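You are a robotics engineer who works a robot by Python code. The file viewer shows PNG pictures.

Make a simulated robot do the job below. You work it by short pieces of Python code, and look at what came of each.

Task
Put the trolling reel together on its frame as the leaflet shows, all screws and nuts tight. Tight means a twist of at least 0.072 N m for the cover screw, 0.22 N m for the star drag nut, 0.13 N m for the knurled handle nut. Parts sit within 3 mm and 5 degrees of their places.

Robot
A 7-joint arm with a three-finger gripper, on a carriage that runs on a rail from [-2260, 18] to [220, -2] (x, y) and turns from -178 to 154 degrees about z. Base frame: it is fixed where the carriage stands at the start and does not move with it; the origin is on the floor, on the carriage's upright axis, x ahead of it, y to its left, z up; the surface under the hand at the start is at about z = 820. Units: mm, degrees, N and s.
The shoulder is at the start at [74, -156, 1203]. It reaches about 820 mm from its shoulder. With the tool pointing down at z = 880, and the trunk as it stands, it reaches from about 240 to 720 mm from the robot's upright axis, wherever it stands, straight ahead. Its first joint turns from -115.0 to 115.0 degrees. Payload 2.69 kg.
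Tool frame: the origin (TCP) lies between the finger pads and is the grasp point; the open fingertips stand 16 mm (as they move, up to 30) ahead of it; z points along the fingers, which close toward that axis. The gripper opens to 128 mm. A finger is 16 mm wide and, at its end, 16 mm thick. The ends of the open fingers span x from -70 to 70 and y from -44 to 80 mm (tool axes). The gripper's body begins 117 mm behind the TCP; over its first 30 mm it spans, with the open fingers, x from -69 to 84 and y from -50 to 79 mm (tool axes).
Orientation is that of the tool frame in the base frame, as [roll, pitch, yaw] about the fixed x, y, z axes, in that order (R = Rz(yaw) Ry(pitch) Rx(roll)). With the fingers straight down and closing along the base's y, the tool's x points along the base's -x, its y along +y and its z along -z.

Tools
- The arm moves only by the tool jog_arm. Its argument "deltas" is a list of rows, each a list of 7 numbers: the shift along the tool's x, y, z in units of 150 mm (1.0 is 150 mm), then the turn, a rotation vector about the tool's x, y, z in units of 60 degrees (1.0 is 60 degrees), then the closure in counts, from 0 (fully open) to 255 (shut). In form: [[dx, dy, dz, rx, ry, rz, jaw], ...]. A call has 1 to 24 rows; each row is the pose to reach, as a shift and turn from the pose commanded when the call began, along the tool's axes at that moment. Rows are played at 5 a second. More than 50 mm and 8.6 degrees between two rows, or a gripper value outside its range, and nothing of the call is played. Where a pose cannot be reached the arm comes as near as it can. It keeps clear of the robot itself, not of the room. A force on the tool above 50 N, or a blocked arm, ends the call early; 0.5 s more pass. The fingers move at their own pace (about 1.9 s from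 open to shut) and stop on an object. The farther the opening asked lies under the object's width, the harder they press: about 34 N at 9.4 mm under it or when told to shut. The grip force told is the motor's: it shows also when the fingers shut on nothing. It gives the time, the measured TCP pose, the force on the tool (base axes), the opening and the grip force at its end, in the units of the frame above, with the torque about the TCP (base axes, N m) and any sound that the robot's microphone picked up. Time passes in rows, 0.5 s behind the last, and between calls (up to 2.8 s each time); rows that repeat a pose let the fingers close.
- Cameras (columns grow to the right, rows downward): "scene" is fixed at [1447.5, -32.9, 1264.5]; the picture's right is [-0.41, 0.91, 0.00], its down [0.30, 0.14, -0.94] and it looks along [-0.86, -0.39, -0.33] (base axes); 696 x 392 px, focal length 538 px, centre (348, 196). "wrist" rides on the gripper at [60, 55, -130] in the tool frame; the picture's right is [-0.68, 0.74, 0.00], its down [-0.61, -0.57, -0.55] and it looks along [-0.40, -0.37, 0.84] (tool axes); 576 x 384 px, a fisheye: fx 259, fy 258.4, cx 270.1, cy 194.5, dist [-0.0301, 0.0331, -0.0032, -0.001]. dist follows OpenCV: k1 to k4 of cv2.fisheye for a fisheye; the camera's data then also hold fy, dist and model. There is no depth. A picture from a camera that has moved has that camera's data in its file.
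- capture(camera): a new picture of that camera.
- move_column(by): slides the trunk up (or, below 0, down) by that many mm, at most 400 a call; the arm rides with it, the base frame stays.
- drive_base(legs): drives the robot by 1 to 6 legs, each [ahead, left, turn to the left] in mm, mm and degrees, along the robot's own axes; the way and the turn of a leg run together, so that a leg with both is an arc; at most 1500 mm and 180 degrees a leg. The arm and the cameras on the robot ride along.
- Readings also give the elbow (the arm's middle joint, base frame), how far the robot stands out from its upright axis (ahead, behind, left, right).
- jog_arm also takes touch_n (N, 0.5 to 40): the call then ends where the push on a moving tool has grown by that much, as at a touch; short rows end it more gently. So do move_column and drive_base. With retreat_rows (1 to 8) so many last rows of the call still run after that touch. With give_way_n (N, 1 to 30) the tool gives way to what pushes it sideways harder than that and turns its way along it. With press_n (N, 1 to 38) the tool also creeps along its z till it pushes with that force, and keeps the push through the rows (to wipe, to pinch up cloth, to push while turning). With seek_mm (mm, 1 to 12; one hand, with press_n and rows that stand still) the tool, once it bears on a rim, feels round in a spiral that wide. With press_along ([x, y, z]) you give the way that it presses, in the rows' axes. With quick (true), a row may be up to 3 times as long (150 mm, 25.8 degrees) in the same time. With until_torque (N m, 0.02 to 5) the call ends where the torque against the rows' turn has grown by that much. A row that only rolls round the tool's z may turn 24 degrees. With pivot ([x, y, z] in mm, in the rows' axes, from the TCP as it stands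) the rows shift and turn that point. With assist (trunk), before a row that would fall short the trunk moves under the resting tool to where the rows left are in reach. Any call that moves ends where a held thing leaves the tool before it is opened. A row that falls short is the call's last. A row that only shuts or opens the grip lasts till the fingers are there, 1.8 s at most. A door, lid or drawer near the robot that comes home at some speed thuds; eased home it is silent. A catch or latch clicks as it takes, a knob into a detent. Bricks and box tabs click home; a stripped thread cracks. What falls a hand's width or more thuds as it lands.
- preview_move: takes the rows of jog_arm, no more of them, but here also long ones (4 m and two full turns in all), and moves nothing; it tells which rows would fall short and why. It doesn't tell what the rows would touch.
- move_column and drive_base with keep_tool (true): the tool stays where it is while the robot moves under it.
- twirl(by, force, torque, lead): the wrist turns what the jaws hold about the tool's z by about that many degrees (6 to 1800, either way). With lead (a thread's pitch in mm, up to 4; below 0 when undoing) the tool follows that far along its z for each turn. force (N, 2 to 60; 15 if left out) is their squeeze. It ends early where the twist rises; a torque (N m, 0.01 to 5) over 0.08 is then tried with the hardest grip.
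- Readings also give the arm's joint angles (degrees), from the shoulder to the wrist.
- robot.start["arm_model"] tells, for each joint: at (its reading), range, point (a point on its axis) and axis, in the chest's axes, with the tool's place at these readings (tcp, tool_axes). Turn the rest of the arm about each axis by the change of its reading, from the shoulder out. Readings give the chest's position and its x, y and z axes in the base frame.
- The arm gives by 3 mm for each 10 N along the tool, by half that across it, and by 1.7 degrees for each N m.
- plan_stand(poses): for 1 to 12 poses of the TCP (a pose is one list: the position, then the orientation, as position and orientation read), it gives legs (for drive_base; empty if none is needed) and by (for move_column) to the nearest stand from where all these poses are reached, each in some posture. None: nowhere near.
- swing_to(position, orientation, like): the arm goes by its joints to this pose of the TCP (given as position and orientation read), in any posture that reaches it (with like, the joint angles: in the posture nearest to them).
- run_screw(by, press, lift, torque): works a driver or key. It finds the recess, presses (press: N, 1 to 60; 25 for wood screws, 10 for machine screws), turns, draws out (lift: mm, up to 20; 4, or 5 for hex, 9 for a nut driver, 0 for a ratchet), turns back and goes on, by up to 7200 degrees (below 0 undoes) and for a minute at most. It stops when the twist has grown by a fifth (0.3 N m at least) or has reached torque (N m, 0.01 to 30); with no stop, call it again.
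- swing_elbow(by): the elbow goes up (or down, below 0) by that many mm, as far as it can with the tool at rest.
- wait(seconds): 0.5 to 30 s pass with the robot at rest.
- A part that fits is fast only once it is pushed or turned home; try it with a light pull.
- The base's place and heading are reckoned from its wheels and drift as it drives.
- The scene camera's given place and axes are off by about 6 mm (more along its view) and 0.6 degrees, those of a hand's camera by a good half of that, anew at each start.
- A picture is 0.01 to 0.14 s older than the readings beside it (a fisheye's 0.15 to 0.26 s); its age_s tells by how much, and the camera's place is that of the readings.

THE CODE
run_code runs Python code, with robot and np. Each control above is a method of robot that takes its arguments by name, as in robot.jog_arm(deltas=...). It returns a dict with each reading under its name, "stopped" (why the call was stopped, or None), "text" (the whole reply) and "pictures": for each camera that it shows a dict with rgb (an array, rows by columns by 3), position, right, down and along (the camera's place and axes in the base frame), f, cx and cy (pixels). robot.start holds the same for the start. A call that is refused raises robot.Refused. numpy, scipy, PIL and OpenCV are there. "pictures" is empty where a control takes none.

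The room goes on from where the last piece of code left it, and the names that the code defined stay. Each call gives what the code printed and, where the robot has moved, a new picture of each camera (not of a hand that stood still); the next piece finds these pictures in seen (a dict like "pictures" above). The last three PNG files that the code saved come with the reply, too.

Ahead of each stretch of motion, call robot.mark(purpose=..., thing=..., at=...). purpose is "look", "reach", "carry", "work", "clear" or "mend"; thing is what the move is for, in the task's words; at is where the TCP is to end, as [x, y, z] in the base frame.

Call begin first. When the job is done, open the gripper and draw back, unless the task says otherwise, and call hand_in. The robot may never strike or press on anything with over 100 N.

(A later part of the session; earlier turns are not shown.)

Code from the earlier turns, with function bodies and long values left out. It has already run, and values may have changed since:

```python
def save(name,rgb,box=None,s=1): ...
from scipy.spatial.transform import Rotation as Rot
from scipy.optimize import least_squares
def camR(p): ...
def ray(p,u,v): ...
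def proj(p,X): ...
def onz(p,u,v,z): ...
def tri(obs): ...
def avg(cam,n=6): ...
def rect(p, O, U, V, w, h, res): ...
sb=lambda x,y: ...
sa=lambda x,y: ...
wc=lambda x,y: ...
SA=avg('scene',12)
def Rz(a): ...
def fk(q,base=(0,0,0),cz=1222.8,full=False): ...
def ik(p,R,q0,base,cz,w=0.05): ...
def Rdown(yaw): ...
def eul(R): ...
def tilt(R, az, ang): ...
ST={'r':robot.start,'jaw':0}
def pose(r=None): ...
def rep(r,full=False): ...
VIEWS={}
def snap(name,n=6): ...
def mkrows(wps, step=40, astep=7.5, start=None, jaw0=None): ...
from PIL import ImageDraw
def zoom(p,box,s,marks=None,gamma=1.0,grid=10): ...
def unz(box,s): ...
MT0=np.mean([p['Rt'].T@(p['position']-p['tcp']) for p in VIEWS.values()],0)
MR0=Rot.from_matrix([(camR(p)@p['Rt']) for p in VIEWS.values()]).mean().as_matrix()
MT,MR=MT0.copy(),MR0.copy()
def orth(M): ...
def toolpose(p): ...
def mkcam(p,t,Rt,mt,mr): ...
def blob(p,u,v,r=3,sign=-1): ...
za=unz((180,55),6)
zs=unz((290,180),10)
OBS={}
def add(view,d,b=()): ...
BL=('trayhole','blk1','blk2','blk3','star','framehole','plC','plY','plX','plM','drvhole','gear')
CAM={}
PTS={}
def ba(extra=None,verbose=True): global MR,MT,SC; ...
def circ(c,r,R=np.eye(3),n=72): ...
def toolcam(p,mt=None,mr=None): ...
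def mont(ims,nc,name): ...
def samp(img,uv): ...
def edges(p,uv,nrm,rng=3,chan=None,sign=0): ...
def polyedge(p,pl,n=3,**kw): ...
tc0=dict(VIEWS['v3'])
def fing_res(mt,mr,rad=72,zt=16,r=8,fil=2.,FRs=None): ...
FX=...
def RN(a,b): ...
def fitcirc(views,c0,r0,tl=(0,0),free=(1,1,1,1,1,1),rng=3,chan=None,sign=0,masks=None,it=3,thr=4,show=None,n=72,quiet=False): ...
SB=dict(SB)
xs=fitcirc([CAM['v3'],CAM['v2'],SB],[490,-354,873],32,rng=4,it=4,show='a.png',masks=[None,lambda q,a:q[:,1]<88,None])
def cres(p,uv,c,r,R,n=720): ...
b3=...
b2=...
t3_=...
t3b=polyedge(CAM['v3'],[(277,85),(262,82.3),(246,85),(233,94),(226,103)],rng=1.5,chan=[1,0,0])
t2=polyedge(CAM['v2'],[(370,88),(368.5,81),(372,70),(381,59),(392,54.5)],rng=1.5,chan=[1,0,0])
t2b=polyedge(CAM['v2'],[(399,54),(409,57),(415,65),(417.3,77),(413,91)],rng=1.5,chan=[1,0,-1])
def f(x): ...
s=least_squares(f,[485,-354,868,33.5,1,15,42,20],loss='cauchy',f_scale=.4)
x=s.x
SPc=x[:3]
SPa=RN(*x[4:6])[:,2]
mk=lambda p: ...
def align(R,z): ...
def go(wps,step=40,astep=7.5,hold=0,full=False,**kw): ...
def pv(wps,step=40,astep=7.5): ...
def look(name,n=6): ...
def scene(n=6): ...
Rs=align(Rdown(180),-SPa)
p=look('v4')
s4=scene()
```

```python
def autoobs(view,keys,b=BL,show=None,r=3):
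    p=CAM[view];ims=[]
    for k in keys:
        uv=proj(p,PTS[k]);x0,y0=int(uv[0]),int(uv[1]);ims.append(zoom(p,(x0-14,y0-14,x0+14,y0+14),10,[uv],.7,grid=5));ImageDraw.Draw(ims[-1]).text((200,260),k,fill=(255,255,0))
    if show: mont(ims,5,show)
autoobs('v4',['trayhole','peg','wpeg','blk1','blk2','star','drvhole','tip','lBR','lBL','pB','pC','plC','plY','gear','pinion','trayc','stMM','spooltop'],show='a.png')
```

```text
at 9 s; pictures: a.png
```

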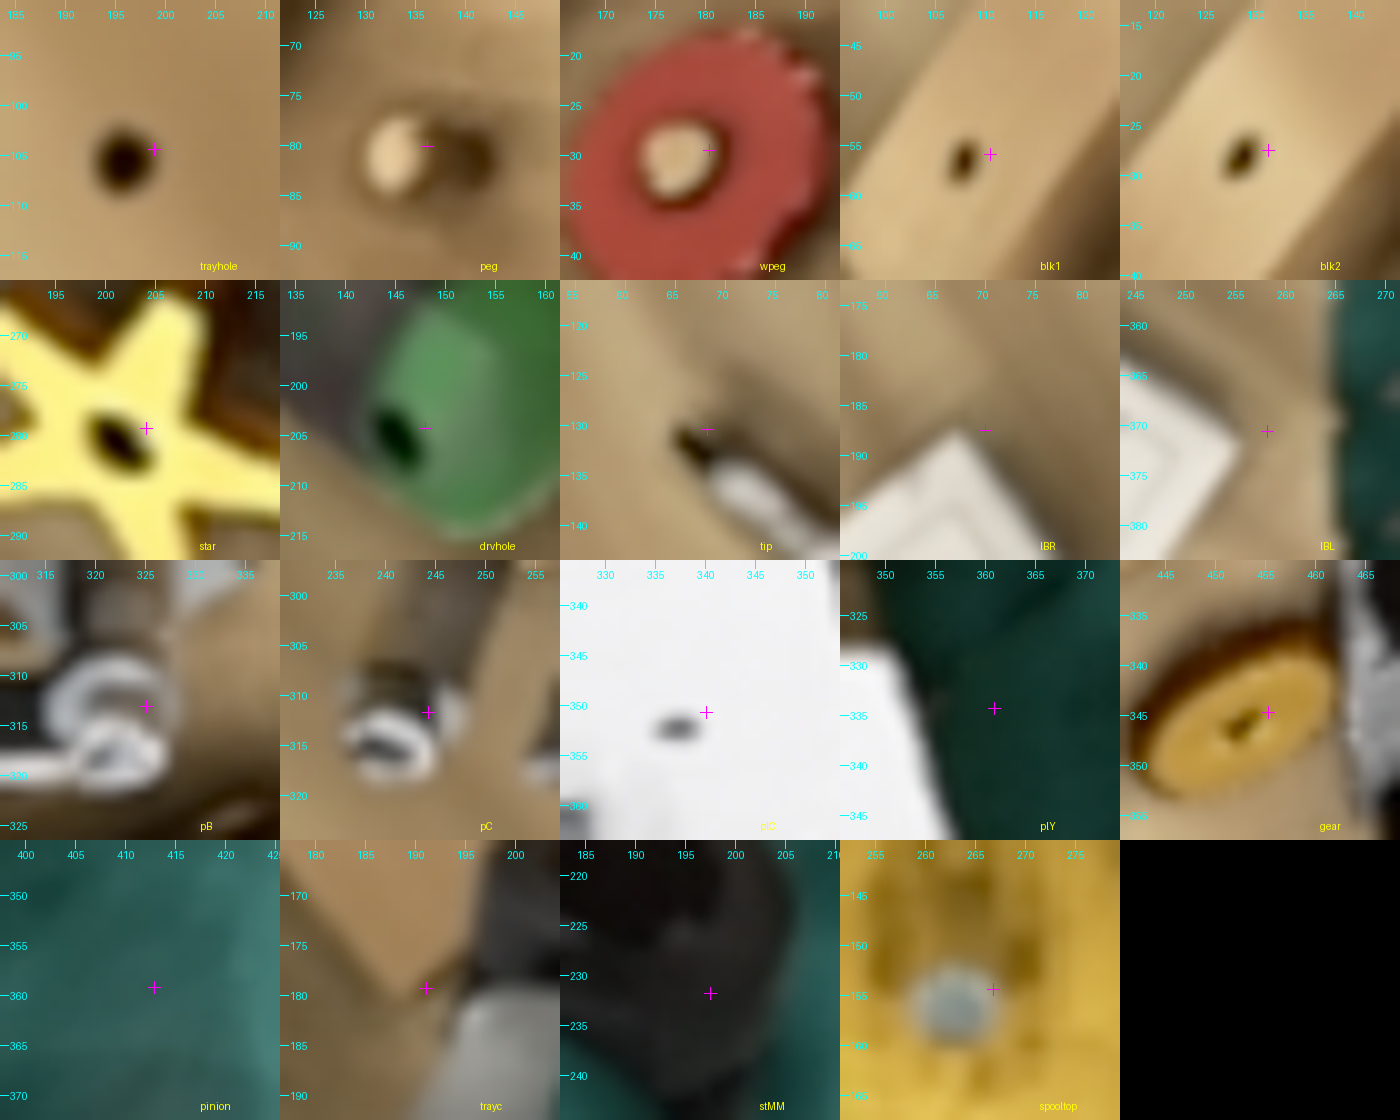

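```python
add('v4',dict(trayhole=(195.8,105.5),peg=(132.8,81),wpeg=(177.2,30.3),blk1=(107.8,56.6),blk2=(128.5,28.2),star=(201.5,280.6),drvhole=(145,205.4),tip=(64.8,130.3),lBR=(67.3,187.2),lBL=(255.8,372.1),pB=(322.3,317.8),pC=(240,315.3),plC=(337.3,352.2),gear=(452.5,346),trayc=(188.3,180.5),spooltop=(262.8,156.1)),BL)
for k in('pA','pB','pC'):
    for v in OBS[k]: OBS[k][v]=(OBS[k][v][0],1.3)
del OBS['plX']
import inspect
def pert(t,Rt,d):
    D=Rot.from_rotvec(np.radians(d[3:])).as_matrix();c=t-230*Rt[:,2]
    return c+D@(t-c)+d[:3],D@Rt
DV={}
def ba(extra=None,verbose=True,sr=.3,stt=.8):
    global MT,MR,SC
    vs=sorted({v for o in OBS.values() for v in o if v!='scene'});ks=[k for k in OBS if len(OBS[k])>1]
    tp={v:toolpose(VIEWS[v]) for v in vs}
    def cams(x):
        mt=MT0+x[:3];mr=MR0@Rot.from_rotvec(np.radians(x[3:6])).as_matrix()
        s=dict(SA);s['position']=SA['position']+x[6:9];s['right'],s['down'],s['along']=orth(camR(SA))@Rot.from_rotvec(np.radians(x[9:12])).as_matrix()
        C={'scene':s}
        for i,v in enumerate(vs):
            t,Rt=pert(*tp[v],x[12+6*i:18+6*i]);C[v]=mkcam(VIEWS[v],t,Rt,mt,mr);C[v]['t']=t;C[v]['Rtool']=Rt
        return C,mt,mr
    n=12+6*len(vs);C,_,_=cams(np.zeros(n))
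    X0=np.array([tri([(C[v],*o[0]) for v,o in OBS[k].items()])[0] for k in ks])
    sig=np.r_[[3.5]*3,[.35]*3,[6]*3,[.6]*3,np.concatenate([[5,5,stt,sr,sr,.7] if v=='start' else [stt]*3+[sr]*3 for v in vs])]
    IDX={v:[i for i,k in enumerate(ks) if v in OBS[k]] for v in C}
    UV={v:np.array([OBS[ks[i]][v][0] for i in IDX[v]]) for v in C};SG={v:np.array([[OBS[ks[i]][v][1]] for i in IDX[v]]) for v in C}
    def f(x):
        C,mt,mr=cams(x);X=x[n:].reshape(-1,3);r=[x[:n]/sig]
        for v in C:
            if IDX[v]: r.append(((proj(C[v],X[IDX[v]])-UV[v])/SG[v]).ravel())
        if extra: r.append(extra(mt,mr,C,dict(zip(ks,X))))
        return np.concatenate(r)
    s=least_squares(f,np.r_[np.zeros(n),X0.ravel()],loss='soft_l1',f_scale=2,max_nfev=25)
    C,MT,MR=cams(s.x);CAM.update(C);SC=C['scene'];PTS.update(zip(ks,s.x[n:].reshape(-1,3)))
    sd=np.sqrt(np.diag(np.linalg.inv(s.jac.T@s.jac)))
    print('mount',MT,s.x[:6],'sd',sd[:6],'scene',s.x[6:12],'cost',s.cost,len(s.fun)-len(s.x))
    for i,v in enumerate(vs): DV[v]=s.x[12+6*i:18+6*i];print(v,DV[v],'tcp true-read',C[v]['t']-tp[v][0])
    if verbose:
        for k in ks: print(k,PTS[k].round(1),{v:(proj(C[v],PTS[k])-o[0]).round(1).tolist() for v,o in OBS[k].items()} if verbose>1 else '')
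p=CAM['v4']
FE4={330:polyedge(p,[(216,155),(220,147.5),(226,144),(233,144),(239,148),(241.3,155),(239.5,164),(237.5,172)],rng=2,chan=[1,0,0]),
 210:polyedge(p,[(261.5,208),(261.3,195),(264,187.5),(272,184.6),(280,187),(284,194),(285,206)],rng=2,chan=[1,0,0],sign=0),
 90:polyedge(p,[(285,163),(283,151),(281.7,140),(284.5,133),(292,129.6),(299,131)],rng=2,chan=[1,0,0])}
FR4={k:np.array([ray(tc0,*q) for q in e]) for k,e in FE4.items()}
s=least_squares(lambda x:fing_res(MT+[x[2],x[3],0],MR,x[0],x[1],FX[6],FX[7],FR4),[24,30,0,0],loss='cauchy',f_scale=.3);print('finger',s.x,np.median(abs(s.fun)))
fx=lambda mt,mr,C,X:np.r_[fing_res(mt,mr,72,16,FX[6],FX[7])/.4,fing_res(mt,mr,8+31.7/2,s4z,FX[6],FX[7],FR4)/.4]
s4z=s.x[1]
ba(fx,2)
```

```text
finger [24.27 31.26  0.36  0.48] 0.11871151770926902
mount [  54.04   52.45 -124.85] [-5.51 -3.26  4.25  0.29  0.03  0.04] sd [0.38 0.5  0.33 0.19 0.14 0.07] scene [-1.86 -0.37  0.91 -0.35 -0.11  0.19] cost 54.9942074034975 238
start [-1.86 -1.33  0.16 -0.06 -0.13 -0.06] tcp true-read [-1.34 -1.58  0.17]
v2 [ 0.35 -0.15 -0.53 -0.05  0.07 -0.14] tcp true-read [ 0.07 -0.36 -0.53]
v3 [-0.14 -0.1   0.84 -0.41  0.06 -0.15] tcp true-read [-0.38 -1.75  0.85]
v4 [-0.12  0.3  -0.44  0.17 -0.07  0.14] tcp true-read [ 0.11  0.76 -0.48]
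trayhole [ 407.4 -388.2  830.6] {'v3': [0.1, 0.0], 'v2': [-0.0, 0.0], 'v4': [-0.0, -0.0]}
blk1 [ 286.4 -422.7  846.2] {'v3': [0.0, 0.0], 'v2': [0.1, -0.0], 'start': [-0.1, -0.0], 'scene': [0.0, -0.0], 'v4': [-0.0, -0.0]}
blk2 [ 286.7 -382.6  846.6] {'v3': [-0.0, 0.1], 'start': [0.0, -0.0], 'v4': [0.0, -0.1]}
peg [ 336.9 -418.   843.9] {'v3': [-0.1, -0.4], 'v2': [-0.5, 0.3], 'start': [0.6, 0.3], 'v4': [0.3, -0.0]}
wpeg [ 338.9 -347.6  844.1] {'v3': [-0.3, 0.1], 'start': [0.2, 0.0], 'scene': [-0.0, 0.1], 'v4': [0.2, -0.1]}
star [ 548.2 -516.1  848. ] {'v3': [0.2, 0.1], 'v2': [0.2, -0.1], 'start': [-0.3, 0.1], 'v4': [-0.1, -0.1]}
framehole [ 578.4 -414.4  852.8] {'v3': [0.0, 0.1], 'v2': [-0.1, -0.1], 'start': [0.0, -0.0]}
plC [ 748.1 -464.3  837.3] {'v3': [0.2, 0.0], 'v2': [-0.1, 0.1], 'start': [0.0, -0.2], 'scene': [-0.1, -0.1], 'v4': [-0.0, -0.0]}
plY [ 734.5 -423.9  837.6] {'v3': [-0.0, 0.1], 'start': [-0.0, -0.1], 'scene': [0.1, 0.1]}
pA [ 538. -400.  908.] {'v3': [-0.0, 0.0], 'scene': [0.1, 0.1]}
pB [ 618.2 -400.3  908. ] {'v3': [0.4, 1.2], 'scene': [-0.2, -0.1], 'v4': [-0.1, -1.0]}
pC [ 577.7 -457.2  907.8] {'v3': [-0.6, 0.2], 'v2': [0.5, 1.3], 'scene': [0.3, 0.1], 'v4': [0.4, -1.0]}
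stMM [ 502.5 -484.2  836.4] {'v3': [-0.2, -1.2], 'v2': [0.4, 0.7], 'start': [-0.2, 0.3]}
stPP [ 655.4 -345.7  836.8] {'v3': [0.0, -0.0], 'scene': [-0.0, -0.0]}
lBR [ 319.  -634.8  822.5] {'v3': [-0.3, -0.3], 'v2': [-0.2, 0.1], 'start': [0.3, -0.5], 'scene': [0.0, 0.2], 'v4': [0.0, 0.7]}
lBL [ 743.3 -619.3  820.8] {'v3': [0.4, 0.1], 'v2': [-0.4, -0.6], 'start': [0.4, 0.8], 'scene': [-0.0, -0.1], 'v4': [-0.2, -0.1]}
tip [ 264.5 -565.   822.6] {'v3': [-0.8, -0.0], 'v2': [0.3, 0.2], 'start': [-0.1, -0.5], 'scene': [0.4, -0.1], 'v4': [0.4, 0.5]}
gear [ 884.9 -329.   827.9] {'v3': [-0.1, -0.0], 'scene': [-0.1, -0.0], 'v4': [0.1, 0.0]}
trayc [ 456.7 -448.6  831. ] {'v3': [0.1, -0.3], 'v2': [0.3, -0.3], 'start': [-0.6, 0.7], 'v4': [-0.1, 0.1]}
spooltop [ 489.8 -355.3  893. ] {'v3': [-0.0, -0.3], 'scene': [-0.7, -0.3], 'v4': [0.2, 0.0]}
pinion [ 860.6 -396.7  828.2] {'v3': [-0.3, 0.2], 'start': [-0.1, 0.7], 'scene': [0.5, 0.3]}
knob [ 918.3 -535.2  849.4] {'v3': [-0.2, 0.2], 'start': [0.2, -0.2], 'scene': [-0.0, 0.1]}
plM [ 714.7 -490.6  837.4] {'v2': [-0.0, -0.0], 'start': [0.4, -0.1], 'scene': [-0.0, -0.0]}
drvhole [ 443.4 -500.7  849.7] {'v2': [-0.0, -0.1], 'start': [-0.0, -0.1], 'v4': [-0.0, 0.1]}
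shafttop [ 756.3 -488.5  894.7] {'v2': [-0.2, -0.1], 'start': [0.4, -0.2], 'scene': [-0.3, -0.2]}
blk3 [ 287.5 -342.   846. ] {'start': [-0.0, 0.1], 'scene': [0.4, -0.0]}
lTR [ 325.  -785.  1083.8] {'start': [-0.1, 0.2], 'scene': [0.1, 0.2]}
lTL [ 748.2 -770.  1084.1] {'start': [0.0, -0.1], 'scene': [-0.0, -0.0]}
screwA [ 301.4 -293.5  846.2] {'start': [0.1, -0.2], 'scene': [-0.2, 0.0]}
screwB [ 165.  -395.5  847.2] {'start': [0.0, -0.0], 'scene': [-0.1, 0.0]}
at 9 s; pictures: none, as the robot has not moved
```

```python
p=CAM['v4']
t4=polyedge(p,[(238,174),(250,181),(265,183.5),(278,181.5),(287,177)],rng=2,chan=[1,1,0]);t4=np.r_[t4,polyedge(p,[(220.7,144),(222,132),(229,119)],rng=2,chan=[1,0,-1]),polyedge(p,[(298,117),(303,127),(304.5,131)],rng=2,chan=[1,0,-1])]
b4=polyedge(p,[(240,105),(250,97),(265,93.5),(280,97),(291,105)],rng=1.5,chan=[1,0,-2])
def f(x):
    R=RN(*x[4:6]);a=R[:,2];c=x[:3];cb=c-a*x[6]
    return np.r_[cres(CAM['v3'],t3_,c,x[3],R),cres(CAM['v3'],t3b,c-a*1.5,x[3],R),cres(CAM['v2'],t2,c-a*1.5,x[3],R),cres(CAM['v2'],t2b,c,x[3],R),cres(CAM['v3'],b3,cb,x[3],R),cres(CAM['v2'],b2,cb,x[3],R),cres(p,t4,c,x[3],R),cres(p,b4,cb,x[3],R),
      3*(proj(p,c+a*x[7])-(262.8,156.1)),2*(proj(CAM['v3'],c+a*x[7])-za(492,424)),2*(proj(SC,c+a*x[7])-zs(1058,262)),2*(proj(SC,c)-zs(1052,338))]
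s=least_squares(f,[485,-354,870,33.5,1,17,44,20],loss='cauchy',f_scale=.4);x=s.x;print(x,np.median(abs(s.fun)),s.fun[-8:]/2)
SPc=x[:3];SPa=RN(*x[4:6])[:,2];SPx=x
def intool(p,X): return (np.asarray(X)-p['t'])@p['Rtool']
print('flange',intool(p,SPc),'top',intool(p,SPc+SPa*x[7]),'axis',SPa@p['Rtool'])
```

```text
[ 484.34 -354.88  871.56   33.16    2.96   17.72   44.55   20.21] 0.2622299460172254 [ 1.25  1.24  0.16 -0.05 -1.12  0.8   0.65  1.24]
flange [ 0.65 -1.58 59.7 ] top [ 0.72 -1.49 39.49] axis [ 0.  0. -1.]
at 9 s; pictures: none, as the robot has not moved
```

```python
def rel(d): 
    p,R=ST['cmd'];return p+R@np.array(d,float)
tg=rel([0.7,-1.3,26.5])
go([(tg,None,205),(tg,None,205),(tg,None,255)],step=14,hold=2)
p=look('v5');s5=scene()
zoom(p,(180,80,380,280),6,[proj(toolcam(p),circ([0,0,33],33.2)),proj(toolcam(p),[0,0,12])],.7).save('a.png')
zoom(s5,(340,140,460,250),8,None,.7).save('b.png')
```

```text
pos [492.5, -354.7, 902.4] ori [176.7, -18.0, -179.5] F [-1.5, 0.8, 0.8] T [0.05, 0.07, 0.05] w 5.6 g 32.8 q [49.1, -47.6, 49.2, 114.1, -22.7, 40.0, -31.6] cz 1218.7 | stopped: None
   > mean force: [-1.09, 0.19, 0.32]
   > joints allow a turn about the tool's z of: [210.0, -140.0]
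   err [-2.7  2.2 -1.1] [ 0.15 -0.02 -0.05]
at 11 s; pictures: scene, wrist, a.png, b.png
```

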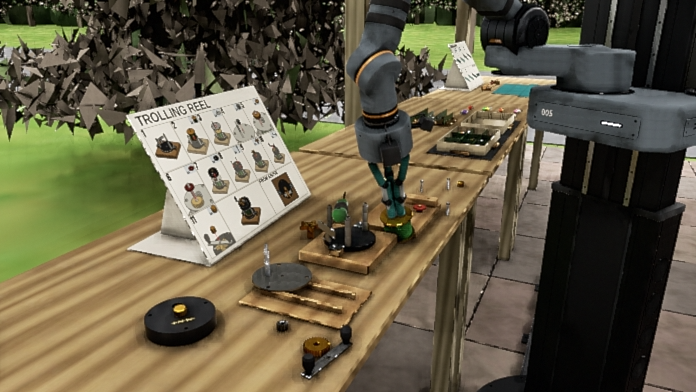

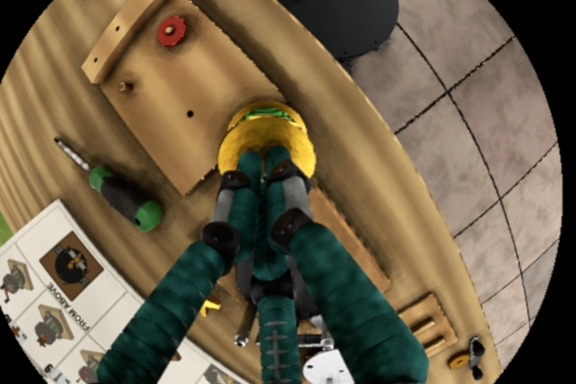

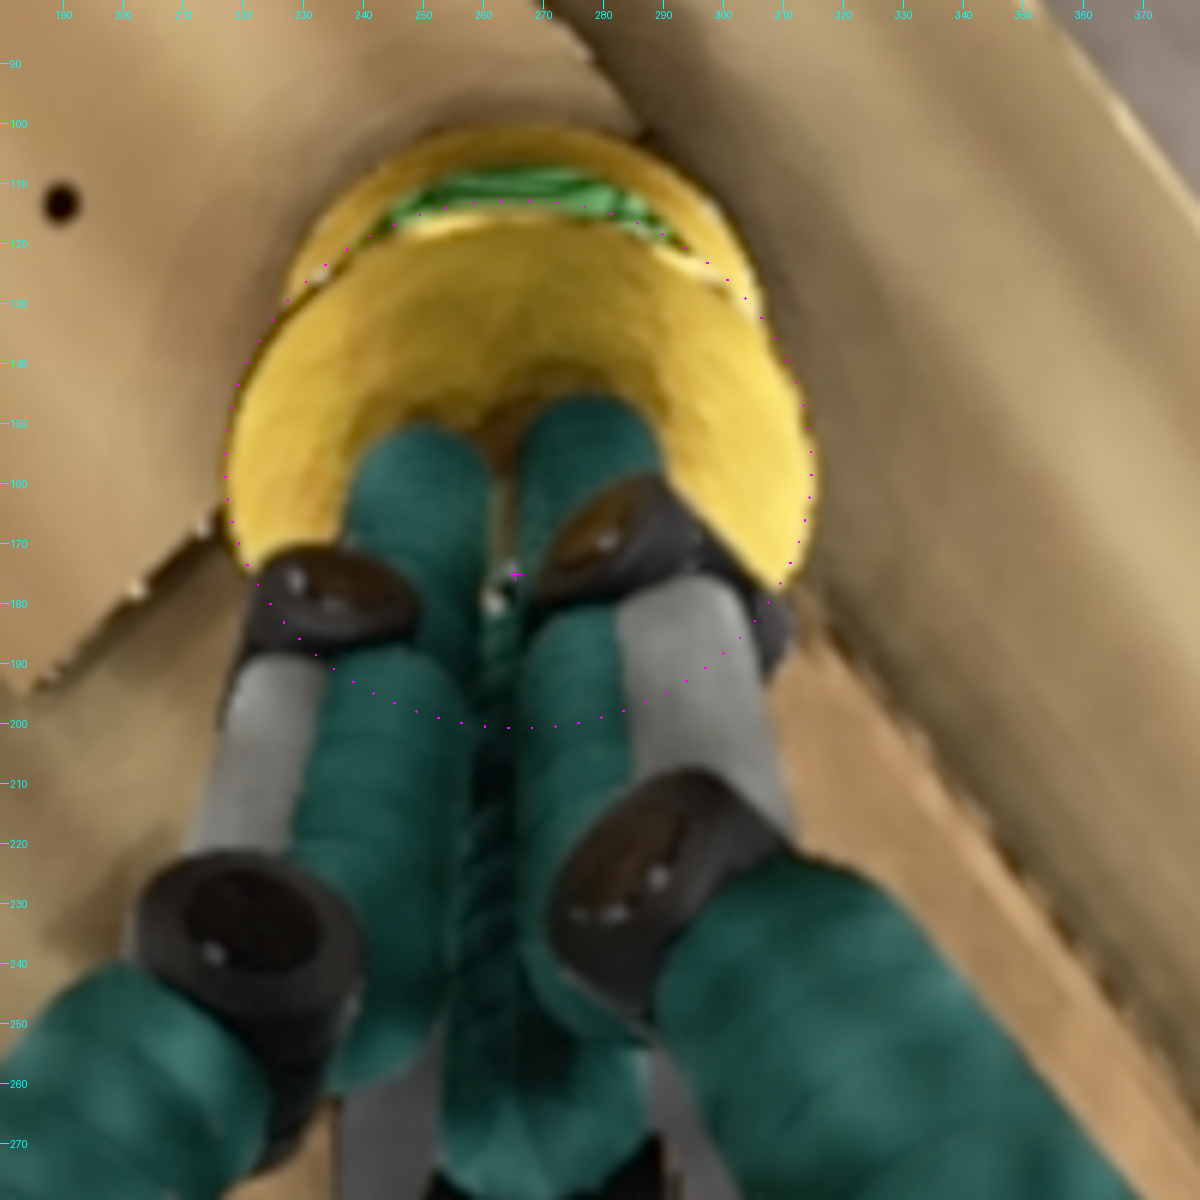

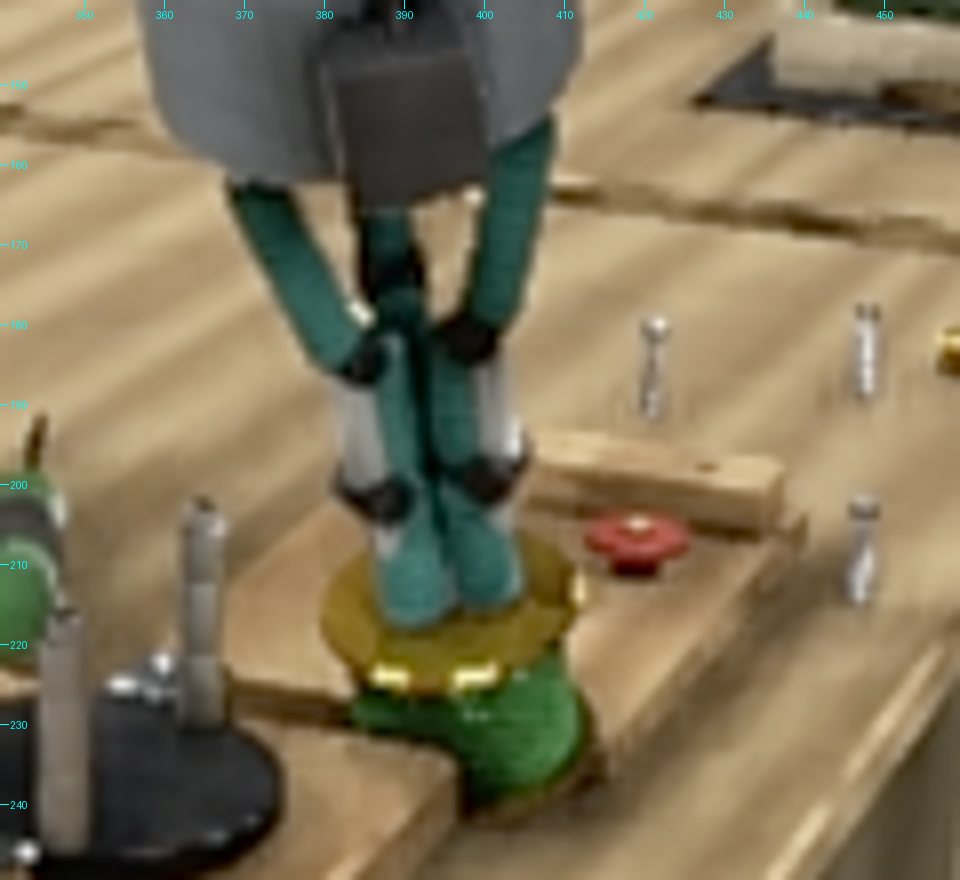

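```python
autoobs('v5',['trayhole','peg','wpeg','blk1','blk2','drvhole','tip','lBR','pB','pC','gear','trayc','stPP'],show='a.png')
print(ST['cmd'][0],CAM['v5']['t'],VIEWS['v5']['tcp'])
print(fk(ST['r']['joint angles'],(216,-1.2,-31.11),ST['r']['chest position'][2])[0])
for v,q,cz in (('v2',[70.3,-41.2,27.8,114.9,-11.2,43.4,-61.8],1222.5),('v3',[59.9,-55.9,25.3,129.6,-7.4,29.2,-42.3],1219.5),('v4',[48.0,-46.9,45.2,113.3,-22.7,45.4,-34.5],1219.5)):
    print(v,fk(q,(216,-1.2,-31.11),cz)[0],VIEWS[v]['tcp'],CAM[v]['t'])
print(ST['r']['text'])
```

```text
[ 495.23 -356.88  903.53] [ 493.11 -355.8   902.81] [ 492.5 -354.7  902.4]
[ 494.05 -355.22  901.04]
v2 [ 402.37 -475.86 1016.06] [ 402.3 -476.8 1016.9] [ 401.96 -477.3  1016.27]
v3 [ 497.45 -352.87  987.98] [ 497.3 -353.1  988.3] [ 496.81 -354.92  989.39]
v4 [ 503.67 -355.94  927.17] [ 503.4 -356.9  928.1] [ 503.34 -356.6   928.16]
time_s: 10.6
position: [492.5, -354.7, 902.4]
orientation: [176.7, -18.0, -179.5]
wrist_force: [-1.5, 0.8, 0.8]
mean force: [-1.09, 0.19, 0.32]
torque: [0.05, 0.07, 0.05]
gripper_width: 5.6
grasp_force: 32.8
joint angles: [49.1, -47.6, 49.2, 114.1, -22.7, 40.0, -31.6]
elbow: [496.6, -316.3, 1380.2]
joints allow a turn about the tool's z of: [210.0, -140.0]
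trunk travel left (down, up): [-840.0, 150.0]
robot x, y, heading: [216.2, -1.2, -31.2]
stands out: [555.0, 2372.0, 232.0, 1476.0]
chest position: [214.9, -1.0, 1218.7]
chest axes: [[0.8559, -0.5171, 0.0003], [0.5171, 0.8559, 0.0], [-0.0002, 0.0001, 1.0]]
at 11 s; pictures: a.png
```

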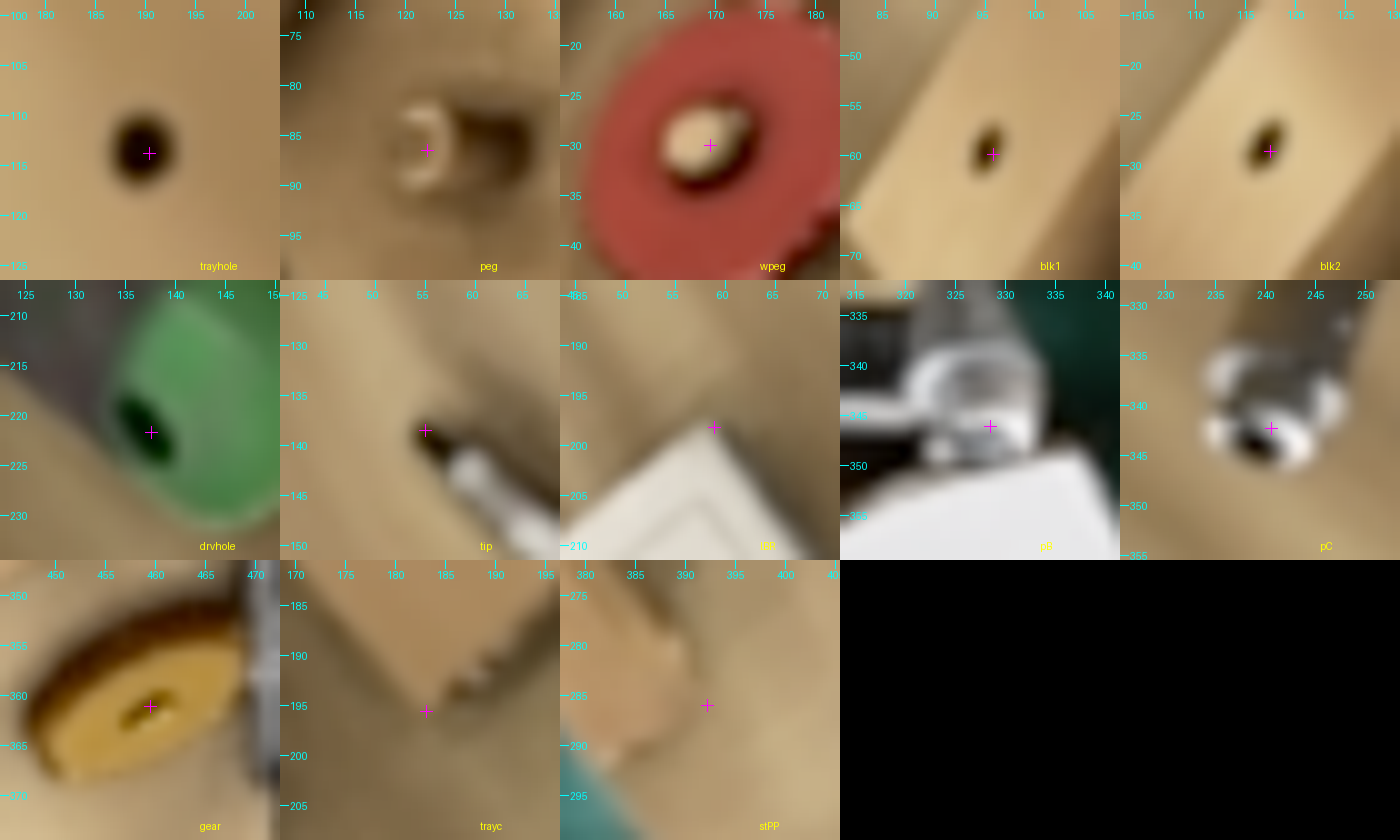

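```python
add('v5',dict(trayhole=(189.5,113.4),peg=(121.5,86.1),wpeg=(167.6,29.5),blk1=(95.1,59.4),blk2=(117,29.3),drvhole=(137,221.5),tip=(54.3,138.3),lBR=(58.5,197.5),gear=(459.2,361.5),trayc=(183,195.7)),BL)
robot.mark(purpose='carry',thing='spool',at=[578,-414,930])
p0,R0=ST['cmd']
go([(p0+[-3,2,30],None,None,15),([505,-360,985],align(Rdown(180),[-.12,0.02,-1]),None,30),([545,-388,1012],Rdown(180),None,30),([578.4,-414.4,1005],Rdown(180),None,25)],astep=5,hold=1)
p=look('v6');s6=scene()
zoom(p,(160,40,400,280),5,[proj(p,PTS[k]) for k in('pA','pB','pC','framehole')]+[proj(p,circ(PTS['framehole'],50))],.7).save('a.png')
zoom(s6,(290,130,410,270),8,None,.7).save('b.png')
```

```text
pos [580.1, -414.1, 1006.1] ori [179.9, 0.0, -179.7] F [-0.5, 0.2, -2.0] T [0.0, -0.02, 0.03] w 5.6 g 33.3 q [49.3, -42.2, 33.4, 106.0, -12.3, 47.3, -51.0] cz 1218.7 | stopped: None
   > joints allow a turn about the tool's z of: [230.0, -120.0]
   err [1.7 0.3 1.1] [0.1 0.  0.3]
at 13 s; pictures: scene, wrist, a.png, b.png
```

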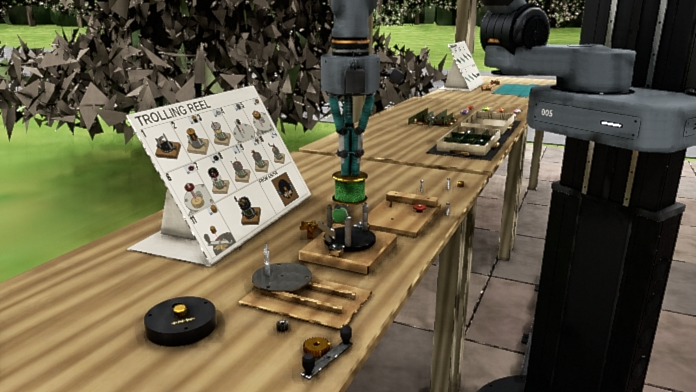

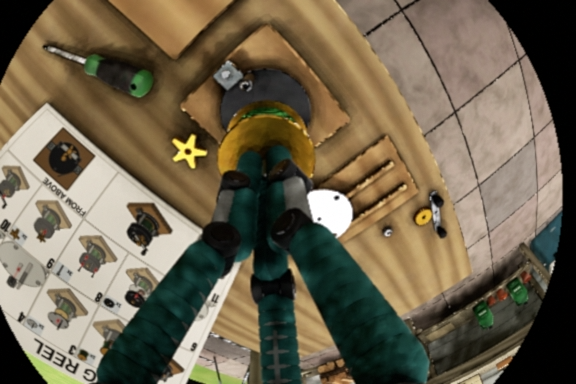

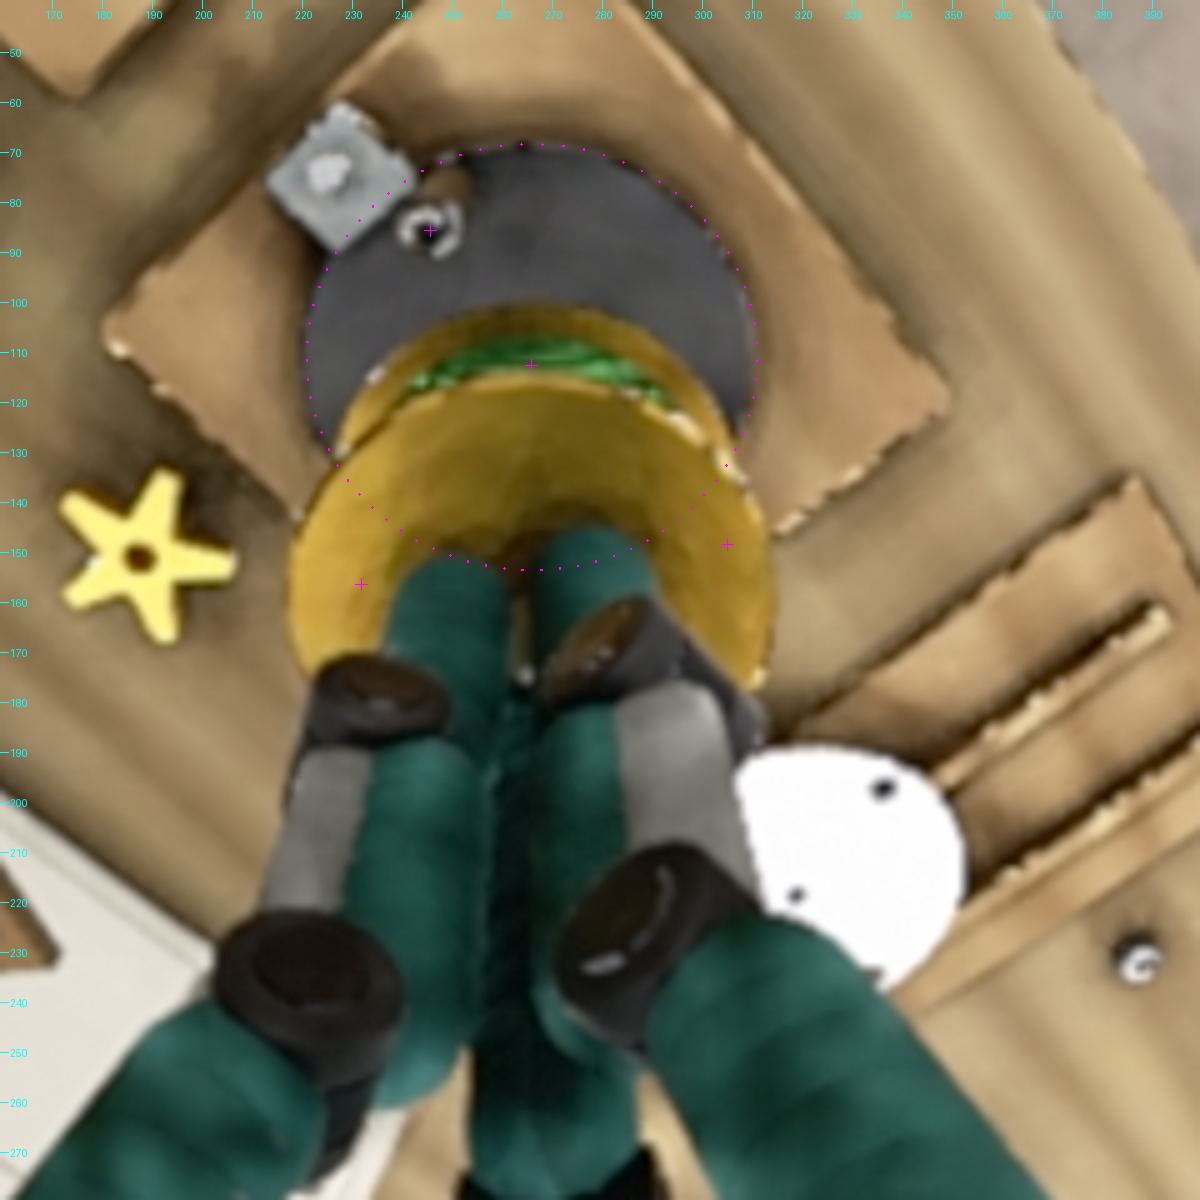

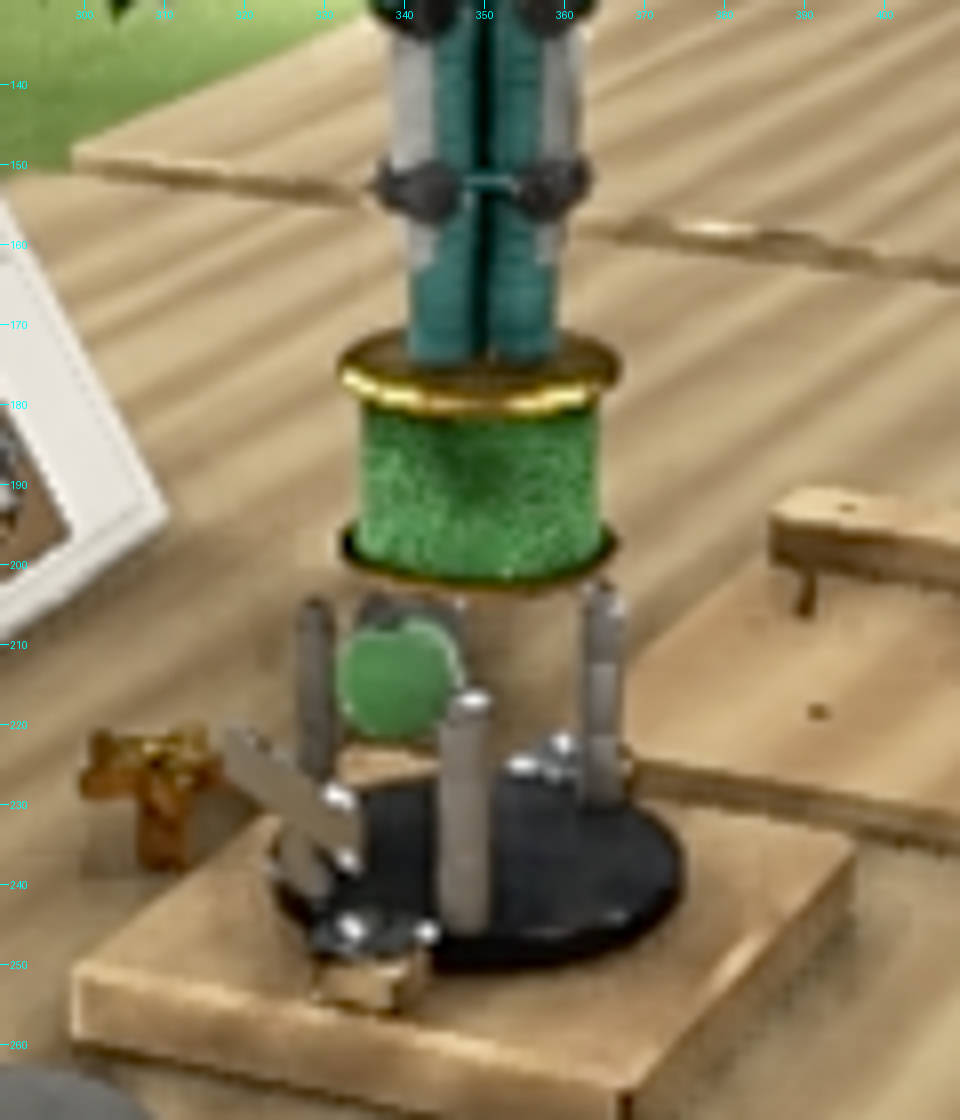

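```python
p=CAM['v6'];tcm=toolcam(p)
tt=np.r_[polyedge(p,[(221,174),(217,160),(218,148),(224,135)],rng=2,chan=[1,0,-1]),polyedge(p,[(308,137),(313,148),(314.7,160),(313,172)],rng=2,chan=[1,0,-1])]
tn=polyedge(p,[(245,117.5),(255,114.5),(266,113.5),(278,114.7),(288,118)],rng=1.5,chan=[1,-.5,0])
bb=polyedge(p,[(227,126),(234,114),(248,104),(266,99.5),(283,103),(297,113),(304,124)],rng=2,chan=[1,0,-1])
def f(x):
    R=RN(*x[4:6]);a=R[:,2];c=x[:3]
    return np.r_[cres(tcm,tt,c,x[3],R),cres(tcm,tn,c+a*2,x[3],R),cres(tcm,bb,c+a*x[6],x[3],R),(x[3]-33.3)*3,(x[6]-44.5)*2,(c[:2]-a[:2]*12)*3]
s=least_squares(f,[0,0,32,33.3,0,0,44.5],loss='cauchy',f_scale=.4);x=s.x;a=RN(*x[4:6])[:,2];print(x,np.median(abs(s.fun)),'pin',x[:3]+a*54)
autoobs('v6',['star','drvhole','tip','lBR','plC','plY','gear','pinion','trayc','stMM','stPP','pA','lTR','lTL'],show='a.png')
```

```text
[ 0.02  0.01 30.79 32.63 -0.1   0.15 44.47] 0.2563730413014518 pin [ 0.16  0.1  84.79]
at 13 s; pictures: a.png
```

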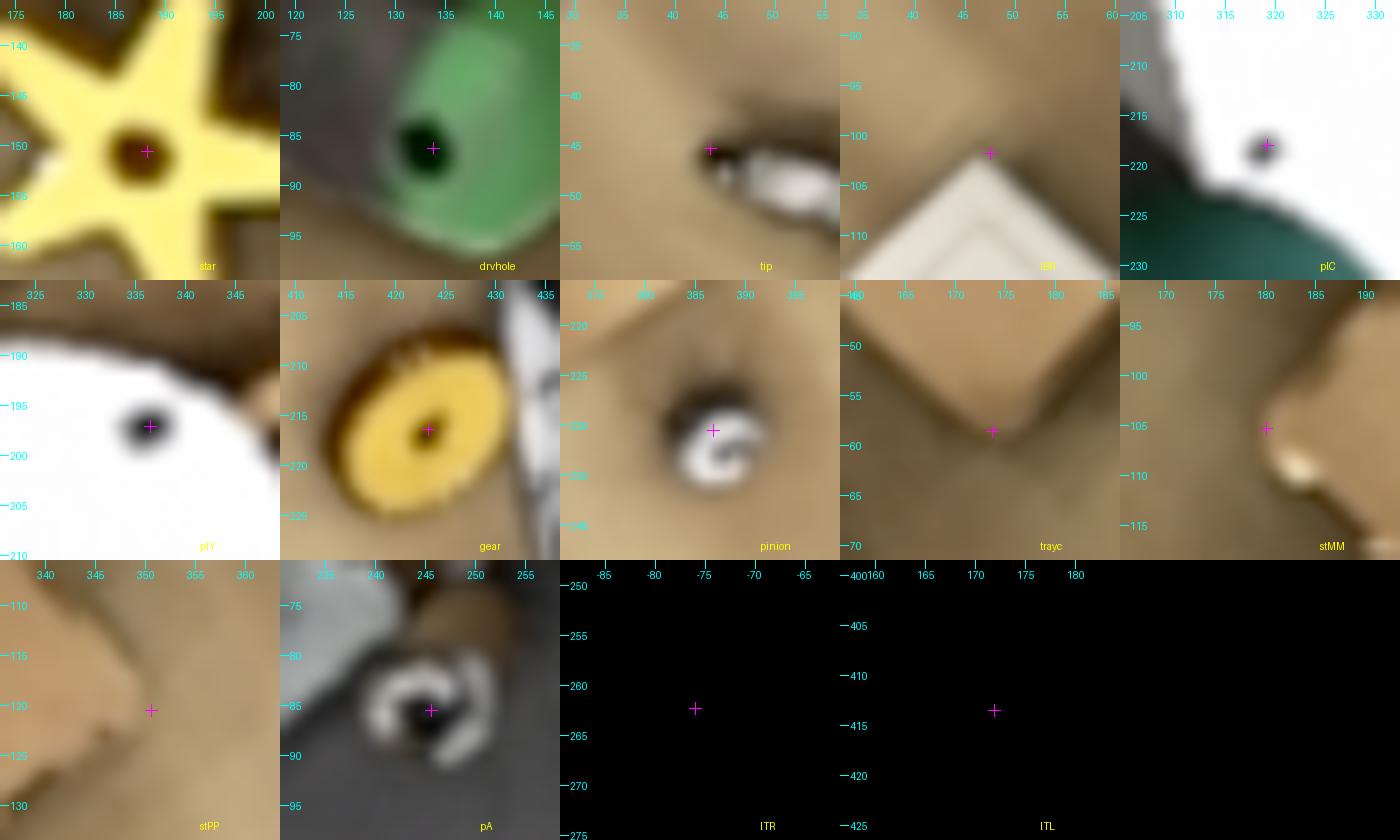

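```python
add('v6',dict(star=(187.5,151),drvhole=(132.8,86.5),tip=(42.5,46.5),lBR=(46.6,101.6),plC=(318.7,218.5),plY=(336.1,197.2),gear=(423,216.8),trayc=(174.2,59.5),stMM=(179.2,106),stPP=(350,119.5),pA=(244.6,85.9)),BL)
ba(fx,1)
p=CAM['v6']
xf=fitcirc([p],PTS['framehole'],49.7,free=(1,1,0,1,0,0),rng=2,masks=[lambda q,a:((q[:,0]>256)&(q[:,1]<122))|((q[:,0]<228)&(q[:,1]>92)&(q[:,1]<128))])
print(p['t'],p['Rtool'][:,2],intool(p,PTS['framehole']))
go([([578.4,-414.4,946],None,None)],step=20,hold=1)
p=look('v7');s7=scene()
zoom(p,(160,40,400,280),5,[proj(p,PTS[k]) for k in('pA','pB','pC','framehole')]+[proj(p,circ(PTS['framehole'],50))],.7).save('a.png')
zoom(s7,(290,160,410,270),9,None,.7).save('b.png')
autoobs('v7',['star','drvhole','tip','lBR','plC','plY','gear','pinion','trayc','stMM','stPP','pA'],show='c.png')
```

```text
mount [  54.08   52.52 -124.79] [-5.47 -3.19  4.31  0.26  0.06  0.04] sd [0.36 0.48 0.33 0.18 0.13 0.07] scene [-2.69 -0.83  1.73 -0.36 -0.1   0.19] cost 60.77178199798395 280
start [-1.82 -1.24  0.2  -0.07 -0.13 -0.08] tcp true-read [-1.29 -1.52  0.2 ]
v2 [ 0.29 -0.16 -0.34 -0.07  0.06 -0.16] tcp true-read [ 0.05 -0.43 -0.34]
v3 [-0.25 -0.12  1.   -0.45  0.05 -0.16] tcp true-read [-0.46 -1.91  1.  ]
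v4 [-0.24  0.16 -0.16  0.13 -0.08  0.12] tcp true-read [ 0.03  0.53 -0.23]
v5 [ 0.05  0.19 -0.05 -0.04 -0.07  0.06] tcp true-read [ 0.32 -0.01 -0.15]
v6 [ 0.25 -0.02 -0.56  0.06 -0.   -0.02] tcp true-read [ 0.26  0.22 -0.56]
trayhole [ 407.4 -388.5  831.1] 
blk1 [ 286.5 -422.8  846.6] 
blk2 [ 286.9 -382.7  846.8] 
peg [ 337.  -418.1  844.4] 
wpeg [ 339.  -348.   845.1] 
star [ 548.1 -516.3  848.6] 
framehole [ 578.3 -414.6  853.3] 
plC [ 747.8 -464.5  838. ] 
plY [ 734.1 -424.   838.3] 
pA [ 537.8 -400.3  908.5] 
pB [ 617.9 -400.4  908.6] 
pC [ 577.5 -457.3  908.3] 
stMM [ 502.5 -484.5  836.9] 
stPP [ 654.2 -345.8  837.5] 
lBR [ 318.9 -634.4  823.1] 
lBL [ 742.9 -619.4  821.6] 
tip [ 264.7 -565.3  823.3] 
gear [ 884.6 -329.4  828.6] 
trayc [ 457.  -449.   830.6] 
spooltop [ 489.7 -355.5  893.6] 
pinion [ 860.  -397.   828.9] 
knob [ 917.8 -535.4  850.2] 
plM [ 714.3 -490.8  838.2] 
drvhole [ 443.4 -500.7  850.2] 
shafttop [ 755.8 -488.7  895.3] 
blk3 [ 287.6 -342.3  846.7] 
lTR [ 324.9 -784.8 1084.2] 
lTL [ 747.9 -770.  1084.7] 
screwA [ 301.5 -293.8  846.9] 
screwB [ 165.2 -395.6  847.9] 
circle [ 579.35 -416.36  853.28   51.09    0.      0.  ] n 32 mad 0.29
[ 580.4  -414.27 1006.38] [-0.  0. -1.] [  2.02  -0.76 153.09]
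pos [579.7, -415.0, 946.6] ori [179.9, 0.0, -179.7] F [-1.0, 0.2, -1.2] T [-0.03, 0.02, -0.03] w 5.6 g 33.0 q [52.7, -46.4, 43.1, 105.6, -9.2, 36.4, -47.1] cz 1220.7 | stopped: None
   > joints allow a turn about the tool's z of: [220.0, -120.0]
   err [ 1.3 -0.6  0.6] [0.1 0.  0.3]
at 14 s; pictures: scene, wrist, a.png, b.png, c.png
```

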